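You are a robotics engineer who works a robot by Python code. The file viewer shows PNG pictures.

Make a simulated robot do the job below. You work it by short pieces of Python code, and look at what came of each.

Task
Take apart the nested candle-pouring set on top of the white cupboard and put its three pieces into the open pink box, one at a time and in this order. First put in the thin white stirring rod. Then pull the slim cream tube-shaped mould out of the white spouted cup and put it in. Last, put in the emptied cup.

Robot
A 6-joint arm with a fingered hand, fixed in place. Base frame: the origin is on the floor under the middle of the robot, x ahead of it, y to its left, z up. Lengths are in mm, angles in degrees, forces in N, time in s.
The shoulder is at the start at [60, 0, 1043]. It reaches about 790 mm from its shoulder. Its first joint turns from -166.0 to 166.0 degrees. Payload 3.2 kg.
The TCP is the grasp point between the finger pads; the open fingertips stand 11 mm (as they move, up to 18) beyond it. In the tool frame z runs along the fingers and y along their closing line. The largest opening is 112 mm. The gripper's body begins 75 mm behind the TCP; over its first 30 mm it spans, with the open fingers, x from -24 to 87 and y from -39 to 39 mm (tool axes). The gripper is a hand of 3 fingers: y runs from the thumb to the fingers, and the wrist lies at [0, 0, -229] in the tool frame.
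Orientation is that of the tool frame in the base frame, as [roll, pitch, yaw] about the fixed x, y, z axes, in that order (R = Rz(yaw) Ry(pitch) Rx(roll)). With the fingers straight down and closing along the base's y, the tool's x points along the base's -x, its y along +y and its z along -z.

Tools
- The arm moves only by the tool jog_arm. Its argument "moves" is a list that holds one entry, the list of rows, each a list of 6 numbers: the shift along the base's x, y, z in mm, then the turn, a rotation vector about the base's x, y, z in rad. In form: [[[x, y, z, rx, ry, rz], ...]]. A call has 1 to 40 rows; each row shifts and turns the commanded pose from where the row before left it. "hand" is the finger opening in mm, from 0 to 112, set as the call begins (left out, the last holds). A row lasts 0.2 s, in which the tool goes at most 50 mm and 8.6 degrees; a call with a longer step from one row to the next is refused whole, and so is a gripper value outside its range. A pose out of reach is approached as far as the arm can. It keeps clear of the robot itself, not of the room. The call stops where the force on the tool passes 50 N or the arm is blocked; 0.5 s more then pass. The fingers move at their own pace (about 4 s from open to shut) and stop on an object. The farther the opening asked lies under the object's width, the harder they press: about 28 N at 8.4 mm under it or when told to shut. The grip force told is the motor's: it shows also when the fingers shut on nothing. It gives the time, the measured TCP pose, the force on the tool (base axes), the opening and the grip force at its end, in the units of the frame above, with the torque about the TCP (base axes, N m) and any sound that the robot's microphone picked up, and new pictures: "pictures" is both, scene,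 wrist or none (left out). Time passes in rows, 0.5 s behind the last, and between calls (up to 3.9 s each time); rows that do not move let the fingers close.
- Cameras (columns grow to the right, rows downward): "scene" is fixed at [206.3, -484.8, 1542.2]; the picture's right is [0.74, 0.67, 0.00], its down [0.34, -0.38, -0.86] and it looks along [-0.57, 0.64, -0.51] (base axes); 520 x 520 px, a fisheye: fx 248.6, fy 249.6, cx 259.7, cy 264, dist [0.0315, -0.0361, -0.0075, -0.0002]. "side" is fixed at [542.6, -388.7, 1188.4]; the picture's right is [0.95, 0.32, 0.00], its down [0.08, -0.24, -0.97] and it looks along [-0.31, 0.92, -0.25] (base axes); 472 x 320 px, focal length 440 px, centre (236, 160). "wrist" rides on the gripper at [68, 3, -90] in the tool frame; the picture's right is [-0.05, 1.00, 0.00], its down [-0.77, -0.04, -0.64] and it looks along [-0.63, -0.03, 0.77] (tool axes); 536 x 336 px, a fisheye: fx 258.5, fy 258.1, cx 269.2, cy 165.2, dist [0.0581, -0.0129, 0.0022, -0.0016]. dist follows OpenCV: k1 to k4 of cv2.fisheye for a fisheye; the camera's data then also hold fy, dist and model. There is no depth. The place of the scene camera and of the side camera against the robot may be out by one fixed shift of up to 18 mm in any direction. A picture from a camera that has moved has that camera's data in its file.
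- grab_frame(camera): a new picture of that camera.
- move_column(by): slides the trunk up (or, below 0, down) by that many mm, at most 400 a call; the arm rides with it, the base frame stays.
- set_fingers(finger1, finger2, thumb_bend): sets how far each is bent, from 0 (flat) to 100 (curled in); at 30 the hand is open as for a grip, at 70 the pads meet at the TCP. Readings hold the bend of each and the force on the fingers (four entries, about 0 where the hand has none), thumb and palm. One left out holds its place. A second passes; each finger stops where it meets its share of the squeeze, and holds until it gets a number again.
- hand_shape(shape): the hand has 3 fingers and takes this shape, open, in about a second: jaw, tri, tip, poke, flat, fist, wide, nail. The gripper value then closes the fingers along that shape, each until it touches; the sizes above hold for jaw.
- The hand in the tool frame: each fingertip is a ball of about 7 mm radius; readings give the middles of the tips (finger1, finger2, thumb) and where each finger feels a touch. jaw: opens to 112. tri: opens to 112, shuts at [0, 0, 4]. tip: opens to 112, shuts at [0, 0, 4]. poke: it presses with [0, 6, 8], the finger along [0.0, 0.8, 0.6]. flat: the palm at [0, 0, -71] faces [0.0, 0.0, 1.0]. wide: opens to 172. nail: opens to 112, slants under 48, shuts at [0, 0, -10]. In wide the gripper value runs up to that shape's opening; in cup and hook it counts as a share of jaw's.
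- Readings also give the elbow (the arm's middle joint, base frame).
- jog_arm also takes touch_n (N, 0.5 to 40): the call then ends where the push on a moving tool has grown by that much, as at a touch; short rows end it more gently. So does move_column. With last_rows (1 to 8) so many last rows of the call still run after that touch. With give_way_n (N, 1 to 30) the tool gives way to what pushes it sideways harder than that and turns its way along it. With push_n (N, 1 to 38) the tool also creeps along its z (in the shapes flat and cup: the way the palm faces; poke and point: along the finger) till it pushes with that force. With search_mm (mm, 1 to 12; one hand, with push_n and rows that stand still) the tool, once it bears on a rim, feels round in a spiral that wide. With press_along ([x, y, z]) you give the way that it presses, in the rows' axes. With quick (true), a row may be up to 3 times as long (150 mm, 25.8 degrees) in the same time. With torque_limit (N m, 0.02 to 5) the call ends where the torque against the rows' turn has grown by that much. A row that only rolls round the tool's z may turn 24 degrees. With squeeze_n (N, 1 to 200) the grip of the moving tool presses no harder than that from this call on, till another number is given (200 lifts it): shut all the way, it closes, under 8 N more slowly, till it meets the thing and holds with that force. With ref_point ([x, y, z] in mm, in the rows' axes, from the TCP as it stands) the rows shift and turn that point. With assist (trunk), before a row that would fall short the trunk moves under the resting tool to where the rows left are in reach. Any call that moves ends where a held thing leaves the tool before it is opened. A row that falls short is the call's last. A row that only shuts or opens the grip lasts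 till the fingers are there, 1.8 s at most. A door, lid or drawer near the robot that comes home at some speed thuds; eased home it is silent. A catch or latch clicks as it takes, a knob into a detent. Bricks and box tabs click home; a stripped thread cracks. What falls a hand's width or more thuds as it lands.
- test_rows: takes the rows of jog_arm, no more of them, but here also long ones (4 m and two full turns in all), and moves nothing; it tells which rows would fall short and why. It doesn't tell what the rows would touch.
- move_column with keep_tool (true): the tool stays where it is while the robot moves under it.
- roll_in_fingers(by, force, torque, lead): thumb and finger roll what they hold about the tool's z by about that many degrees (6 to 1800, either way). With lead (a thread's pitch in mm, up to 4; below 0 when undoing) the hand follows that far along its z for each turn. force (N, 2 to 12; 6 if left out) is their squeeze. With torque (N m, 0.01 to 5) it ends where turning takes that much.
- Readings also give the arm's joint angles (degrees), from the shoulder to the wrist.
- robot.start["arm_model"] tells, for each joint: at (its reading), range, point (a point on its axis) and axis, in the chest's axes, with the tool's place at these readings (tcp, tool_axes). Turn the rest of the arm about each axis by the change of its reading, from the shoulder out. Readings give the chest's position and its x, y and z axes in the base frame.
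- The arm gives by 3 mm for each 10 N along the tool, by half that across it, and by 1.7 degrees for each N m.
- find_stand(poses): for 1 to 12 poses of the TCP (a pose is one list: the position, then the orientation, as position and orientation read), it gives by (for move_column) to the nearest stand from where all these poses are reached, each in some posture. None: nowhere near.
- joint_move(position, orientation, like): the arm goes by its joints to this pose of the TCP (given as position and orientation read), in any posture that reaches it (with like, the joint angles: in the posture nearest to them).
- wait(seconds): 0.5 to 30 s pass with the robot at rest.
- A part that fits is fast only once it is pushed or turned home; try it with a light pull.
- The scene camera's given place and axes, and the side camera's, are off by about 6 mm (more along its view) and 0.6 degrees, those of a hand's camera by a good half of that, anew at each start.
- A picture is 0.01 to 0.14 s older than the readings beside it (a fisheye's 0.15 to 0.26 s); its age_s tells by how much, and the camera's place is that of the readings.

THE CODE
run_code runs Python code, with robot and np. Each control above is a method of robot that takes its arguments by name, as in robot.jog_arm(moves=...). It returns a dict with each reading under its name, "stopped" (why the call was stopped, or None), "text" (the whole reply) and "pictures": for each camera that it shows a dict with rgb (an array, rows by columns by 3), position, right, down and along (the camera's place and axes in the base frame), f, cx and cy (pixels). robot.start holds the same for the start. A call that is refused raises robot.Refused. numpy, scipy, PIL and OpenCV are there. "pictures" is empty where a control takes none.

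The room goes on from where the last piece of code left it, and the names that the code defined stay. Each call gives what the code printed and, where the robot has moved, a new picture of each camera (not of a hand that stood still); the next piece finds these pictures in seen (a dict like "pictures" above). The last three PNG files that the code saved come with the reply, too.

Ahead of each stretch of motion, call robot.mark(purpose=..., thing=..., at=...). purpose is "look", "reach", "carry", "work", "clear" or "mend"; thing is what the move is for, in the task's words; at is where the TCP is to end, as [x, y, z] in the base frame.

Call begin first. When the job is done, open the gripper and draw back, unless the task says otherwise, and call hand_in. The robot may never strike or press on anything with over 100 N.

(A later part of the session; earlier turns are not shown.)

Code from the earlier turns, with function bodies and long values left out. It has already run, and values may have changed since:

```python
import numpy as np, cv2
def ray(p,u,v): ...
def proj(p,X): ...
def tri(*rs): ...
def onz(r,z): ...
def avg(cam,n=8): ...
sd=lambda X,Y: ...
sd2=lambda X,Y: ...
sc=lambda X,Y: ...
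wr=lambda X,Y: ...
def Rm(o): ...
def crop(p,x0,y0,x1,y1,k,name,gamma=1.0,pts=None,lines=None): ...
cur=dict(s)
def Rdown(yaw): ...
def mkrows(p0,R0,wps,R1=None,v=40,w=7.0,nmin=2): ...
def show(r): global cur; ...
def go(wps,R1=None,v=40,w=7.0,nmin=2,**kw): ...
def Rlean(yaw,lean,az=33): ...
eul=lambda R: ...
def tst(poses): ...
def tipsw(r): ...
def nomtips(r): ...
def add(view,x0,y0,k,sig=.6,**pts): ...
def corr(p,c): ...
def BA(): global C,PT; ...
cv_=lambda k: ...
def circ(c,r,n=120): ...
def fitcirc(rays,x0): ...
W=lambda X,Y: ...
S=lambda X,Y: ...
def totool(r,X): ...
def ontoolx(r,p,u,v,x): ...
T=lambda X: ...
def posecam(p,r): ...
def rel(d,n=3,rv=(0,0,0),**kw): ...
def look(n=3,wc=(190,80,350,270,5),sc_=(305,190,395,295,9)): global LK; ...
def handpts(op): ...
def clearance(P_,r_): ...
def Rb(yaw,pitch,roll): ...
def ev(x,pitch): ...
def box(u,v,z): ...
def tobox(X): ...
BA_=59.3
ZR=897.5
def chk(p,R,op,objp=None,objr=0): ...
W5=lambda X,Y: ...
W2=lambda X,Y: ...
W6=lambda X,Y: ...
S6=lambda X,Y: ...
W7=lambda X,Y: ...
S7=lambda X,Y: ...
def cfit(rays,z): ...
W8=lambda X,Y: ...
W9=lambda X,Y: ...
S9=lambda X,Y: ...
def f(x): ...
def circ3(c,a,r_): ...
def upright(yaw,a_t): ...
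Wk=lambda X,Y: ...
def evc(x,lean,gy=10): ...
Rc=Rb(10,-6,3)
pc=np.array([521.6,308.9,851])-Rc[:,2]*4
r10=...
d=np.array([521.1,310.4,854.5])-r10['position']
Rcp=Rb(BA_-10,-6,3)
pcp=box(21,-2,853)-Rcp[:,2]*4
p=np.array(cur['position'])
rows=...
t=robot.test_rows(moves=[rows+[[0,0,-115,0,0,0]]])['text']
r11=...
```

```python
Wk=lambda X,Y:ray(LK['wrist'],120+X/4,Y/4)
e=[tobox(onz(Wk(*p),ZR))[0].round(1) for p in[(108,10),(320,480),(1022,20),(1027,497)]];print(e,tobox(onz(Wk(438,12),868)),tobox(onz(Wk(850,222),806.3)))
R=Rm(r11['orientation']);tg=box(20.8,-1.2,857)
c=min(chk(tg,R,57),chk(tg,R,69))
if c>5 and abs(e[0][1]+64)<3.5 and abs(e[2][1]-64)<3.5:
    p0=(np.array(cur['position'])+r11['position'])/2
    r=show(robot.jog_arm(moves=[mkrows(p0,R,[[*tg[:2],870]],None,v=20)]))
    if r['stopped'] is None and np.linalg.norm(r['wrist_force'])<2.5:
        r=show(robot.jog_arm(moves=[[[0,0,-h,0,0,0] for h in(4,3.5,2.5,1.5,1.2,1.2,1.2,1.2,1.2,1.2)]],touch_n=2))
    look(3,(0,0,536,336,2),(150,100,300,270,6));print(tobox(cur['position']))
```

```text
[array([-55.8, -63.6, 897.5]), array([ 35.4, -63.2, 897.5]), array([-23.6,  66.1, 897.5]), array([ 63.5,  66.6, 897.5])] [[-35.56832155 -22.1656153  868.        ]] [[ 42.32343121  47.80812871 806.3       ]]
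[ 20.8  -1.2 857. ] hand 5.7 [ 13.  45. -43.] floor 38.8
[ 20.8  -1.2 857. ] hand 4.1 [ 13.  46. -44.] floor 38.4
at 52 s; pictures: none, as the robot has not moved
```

```python
tg=box(20.8,-3.5,857);c=min(chk(tg,R,57),chk(tg,R,69))
d=tg-box(21.1,-2.0,857);d[2]=870-968.4
if c>5:
    r=show(robot.jog_arm(moves=[mkrows([0,0,0],R,[d],None,v=20)]))
    if r['stopped'] is None and np.linalg.norm(r['wrist_force'])<2.5:
        r=show(robot.jog_arm(moves=[[[0,0,-h,0,0,0] for h in(4,3.5,2.5,1.5,1.2,1.2,1.2,1.2,1.2,1.2)]],touch_n=2))
    look(3,(0,0,536,336,2),(150,100,300,270,6));print(tobox(cur['position']))
```

```text
[ 20.8  -3.5 857. ] hand 7.4 [ -5. -46. -44.] floor 38.8
[ 20.8  -3.5 857. ] hand 5.9 [ -5. -46. -39.] floor 38.4
None
t: 53.8
position: [259.0, 402.6, 869.3]
orientation: [-177.0, 5.9, -130.8]
wrist_force: [-0.1, 0.4, -1.6]
ft_torque: [0.01, -0.04, -0.06]
gripper_width: 56.6
grasp_force: 7.2
shape: jaw
bend: [51.0, 51.0, 49.0]
finger forces: [3.1, 3.7, 0.1, 0.0, 6.7, 0.0]
fingertips: [[10.4, 33.1, 3.8], [-9.0, 34.1, 4.7], [0.2, -38.0, 3.9]]
touch: [[8.3, 29.1, 3.8], [-8.6, 29.0, 4.7], [-0.3, -33.0, 2.1]]
joint angles: [-65.9, 39.6, 0.0, 93.3, -19.8, 49.4, -81.3]
elbow: [151.4, 197.3, 1254.8]
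joints allow a turn about the tool's z of: [250.0, -90.0]
trunk travel left (down, up): [-526.0, 64.0]
chest position: [-1.1, 0.6, 1044.2]
chest axes: [[1.0, 0.0, 0.0], [0.0, 1.0, -0.0003], [0.0, 0.0003, 1.0]]
stopped in row 7: the force on the tool changed by as much as was asked; the commanded pose now lies on the row's line, as far along as the tool got
t: 55.7
position: [259.1, 401.7, 856.8]
orientation: [-177.0, 6.0, -130.8]
wrist_force: [0.6, -0.2, 0.7]
ft_torque: [0.01, -0.01, 0.02]
gripper_width: 56.7
grasp_force: 6.8
shape: jaw
bend: [51.0, 51.0, 49.0]
finger forces: [3.1, 3.7, 0.0, 0.0, 6.6, 0.1]
fingertips: [[10.4, 33.1, 3.8], [-9.8, 32.8, 4.2], [0.2, -38.0, 3.9]]
touch: [[7.9, 28.8, 4.1], [-9.0, 29.1, 4.4], [0.4, -33.7, 2.4]]
joint angles: [-66.0, 40.8, 0.0, 93.6, -19.4, 47.5, -80.4]
elbow: [152.7, 201.1, 1245.2]
joints allow a turn about the tool's z of: [250.0, -90.0]
trunk travel left (down, up): [-526.0, 64.0]
chest position: [-1.2, 0.5, 1044.2]
chest axes: [[1.0, 0.0, 0.0001], [0.0, 1.0, -0.0001], [-0.0001, 0.0001, 1.0]]
stopped in row 7: the force on the tool changed by as much as was asked; the commanded pose now lies on the row's line, as far along as the tool got
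[[ 18.6615506   -3.22436492 856.8       ]]
at 56 s; pictures: scene, wrist, side, a.png, b.png
```

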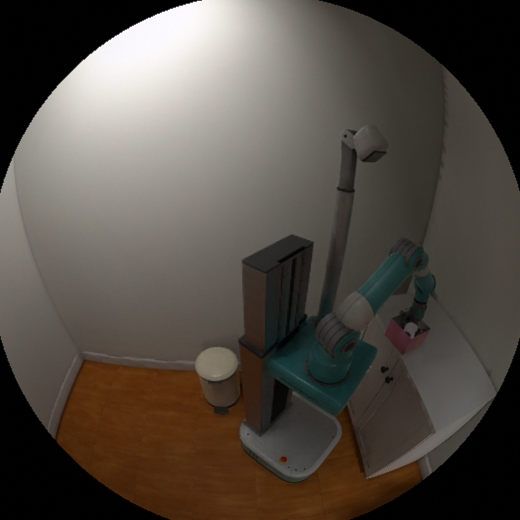

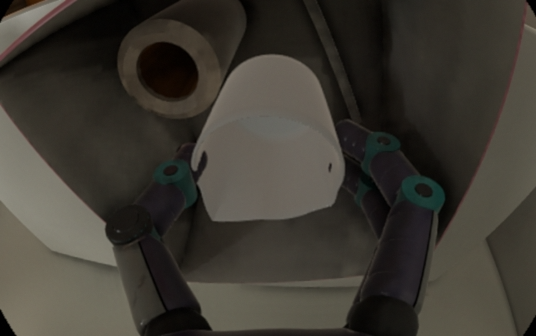

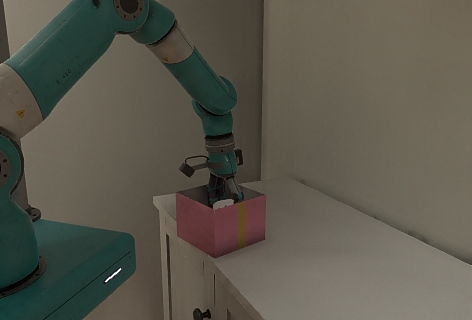

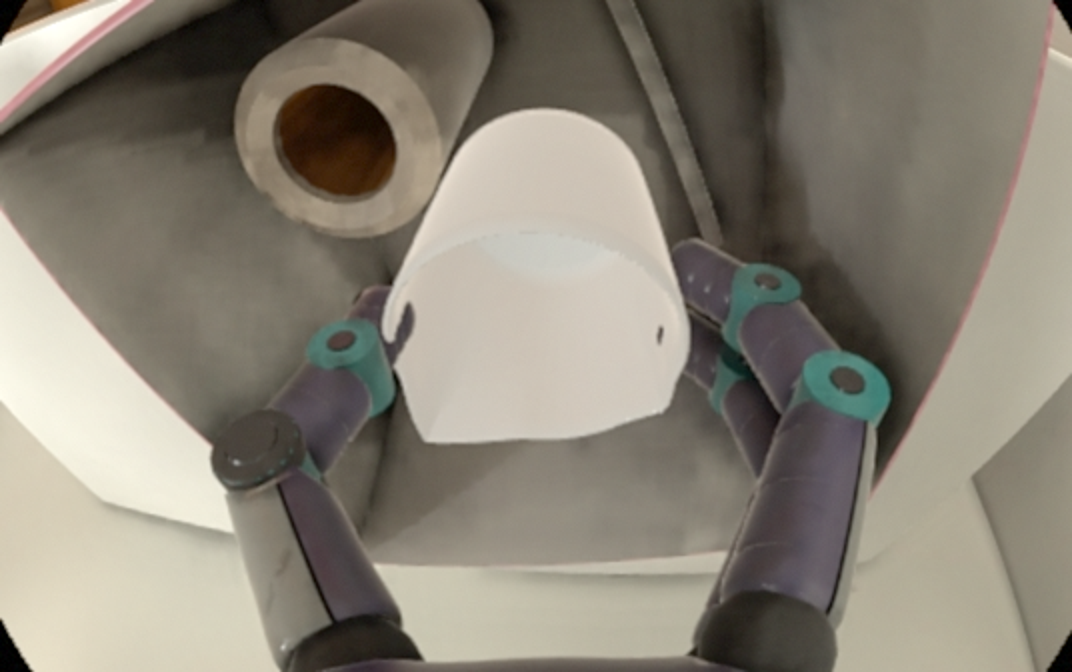

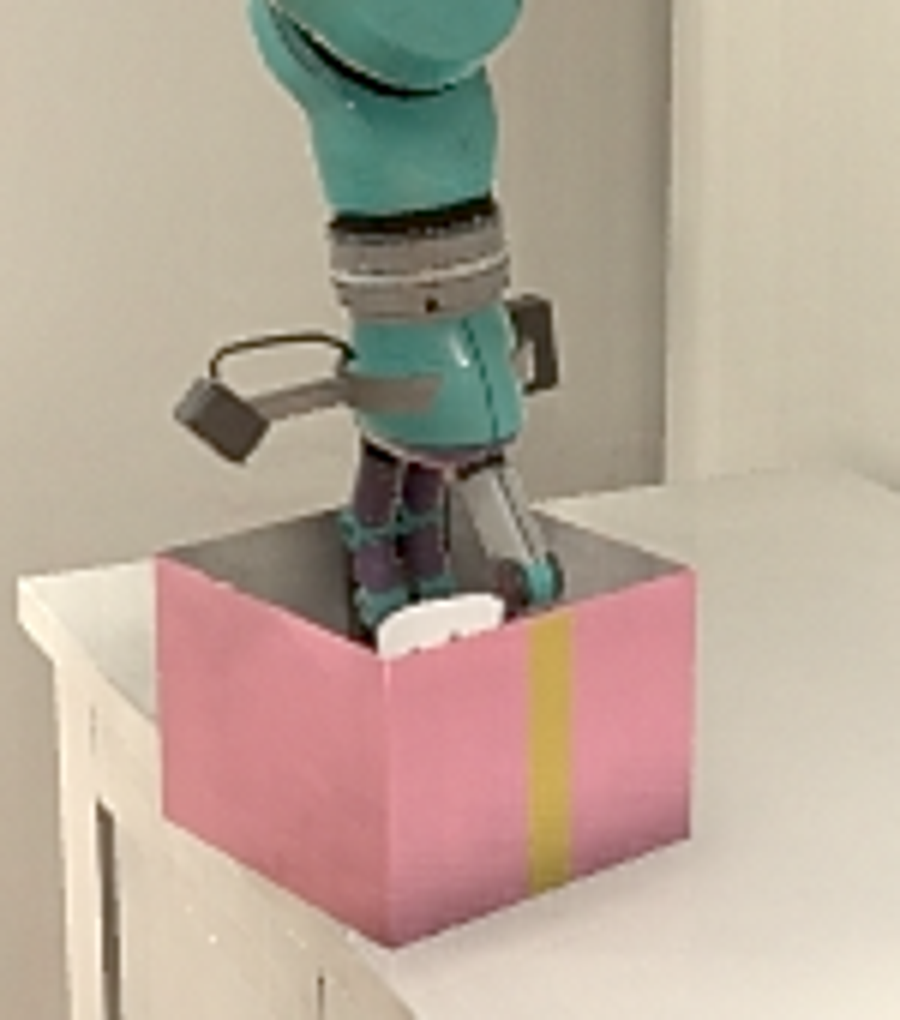

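```python
p=np.array(cur['position']);end=box(-10,-3,1010)
robot.mark(purpose="clear",thing="white spouted cup",at=list(end))
r=rel([0,0,0],1,hand=73)
if r['stopped'] is None and max(r['finger forces'])<0.5:
    r=go([[p[0],p[1],935],end],None,v=24)
look(4,(100,0,440,220,3),(150,100,300,270,6))
crop(avg('scene',4),370,290,450,370,11,'c.png',gamma=.7)
```

```text
None
t: 56.9
position: [260.0, 402.0, 857.6]
orientation: [-177.0, 6.0, -130.8]
wrist_force: [0.0, 1.0, 0.1]
mean force: [-0.28, 0.04, 0.16]
ft_torque: [0.02, 0.04, -0.03]
gripper_width: 70.3
grasp_force: 0.1
shape: jaw
bend: [44.0, 44.0, 45.0]
finger forces: [0.0, 0.0, 0.0, 0.0, 0.0, 0.0]
fingertips: [[9.7, 43.6, 3.6], [-10.2, 42.9, 4.3], [-0.1, -43.3, 5.2]]
joint angles: [-65.9, 40.8, 0.0, 93.7, -19.4, 47.4, -80.4]
elbow: [150.3, 199.3, 1243.9]
joints allow a turn about the tool's z of: [250.0, -90.0]
trunk travel left (down, up): [-526.0, 64.0]
chest position: [-1.1, 0.6, 1044.2]
chest axes: [[1.0, 0.0, 0.0], [0.0, 1.0, -0.0002], [0.0, 0.0002, 1.0]]
None
t: 59.1
position: [243.4, 377.3, 1010.7]
orientation: [-177.1, 6.0, -130.9]
wrist_force: [0.7, 0.0, -0.5]
ft_torque: [-0.01, 0.02, 0.0]
gripper_width: 70.3
grasp_force: 0.1
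shape: jaw
bend: [44.0, 44.0, 45.0]
finger forces: [0.0, 0.0, 0.0, 0.0, 0.0, 0.0]
fingertips: [[9.7, 43.6, 3.6], [-10.2, 42.9, 4.3], [-0.1, -43.3, 5.2]]
joint angles: [-66.5, 22.6, 0.0, 89.3, -26.0, 74.6, -91.2]
elbow: [118.9, 133.2, 1305.4]
joints allow a turn about the tool's z of: [260.0, -80.0]
trunk travel left (down, up): [-526.0, 64.0]
chest position: [-1.2, 0.4, 1044.2]
chest axes: [[1.0, 0.0, 0.0001], [0.0, 1.0, 0.0], [-0.0001, 0.0, 1.0]]
at 59 s; pictures: scene, wrist, side, a.png, b.png, c.png
```

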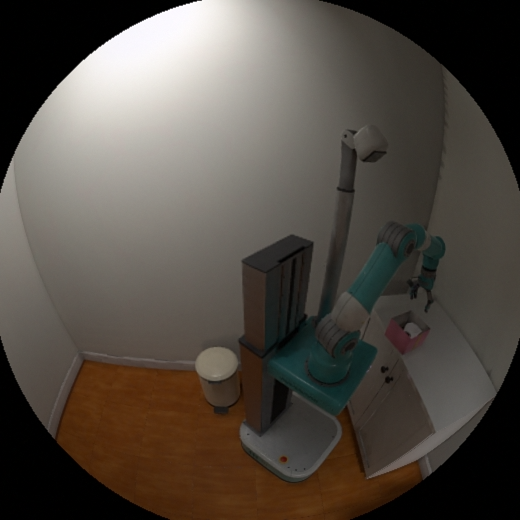

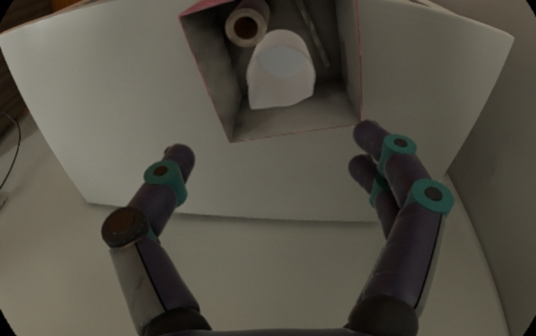

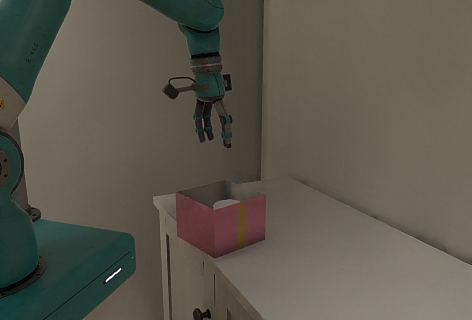

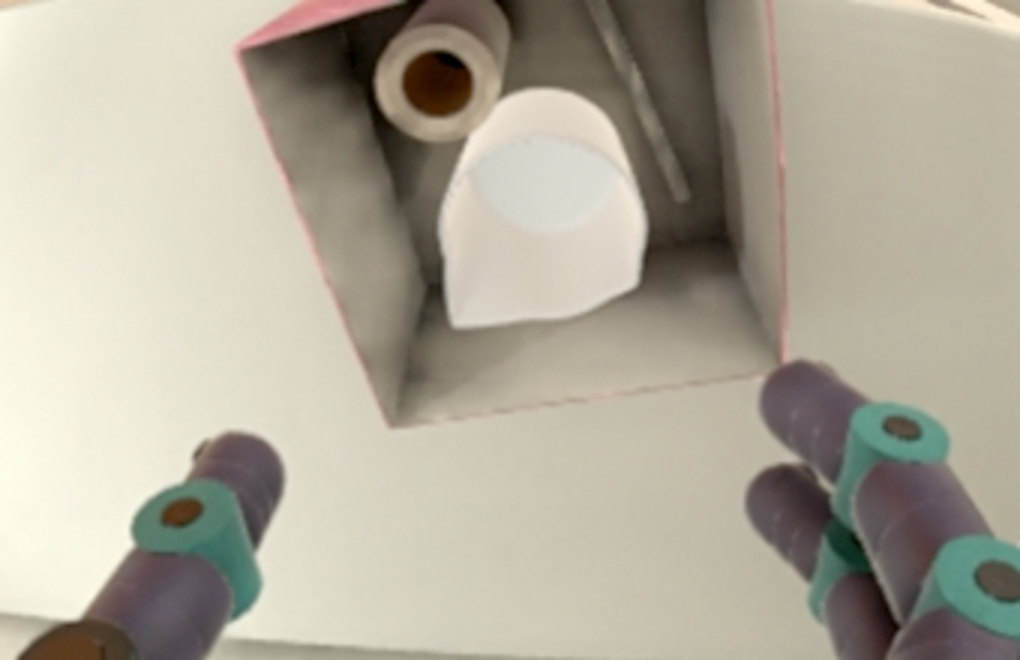

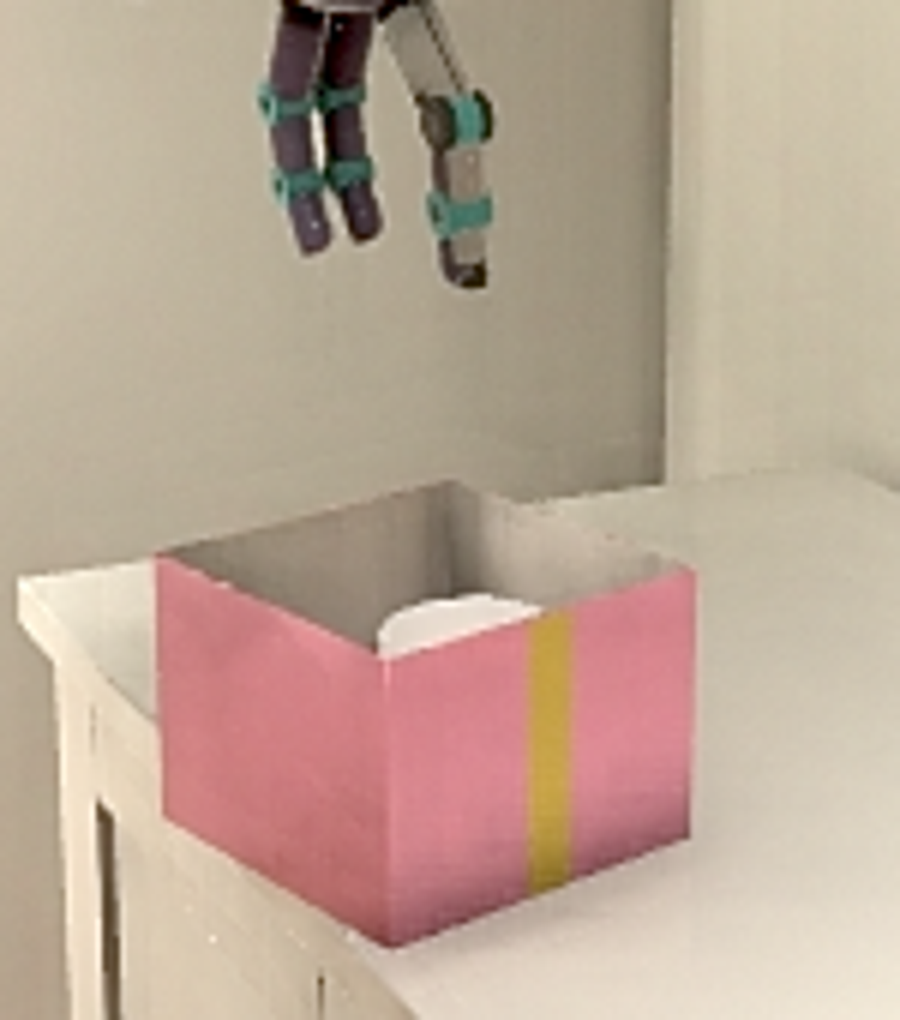

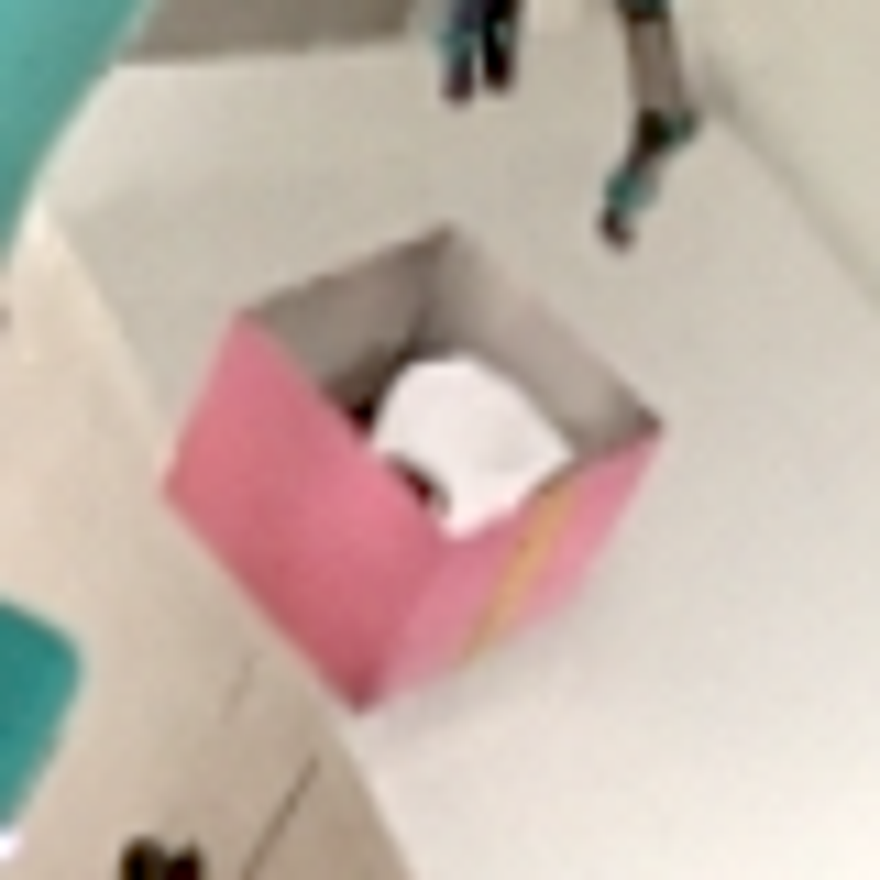

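Request:
hand_in()

```text
Handed in.
```

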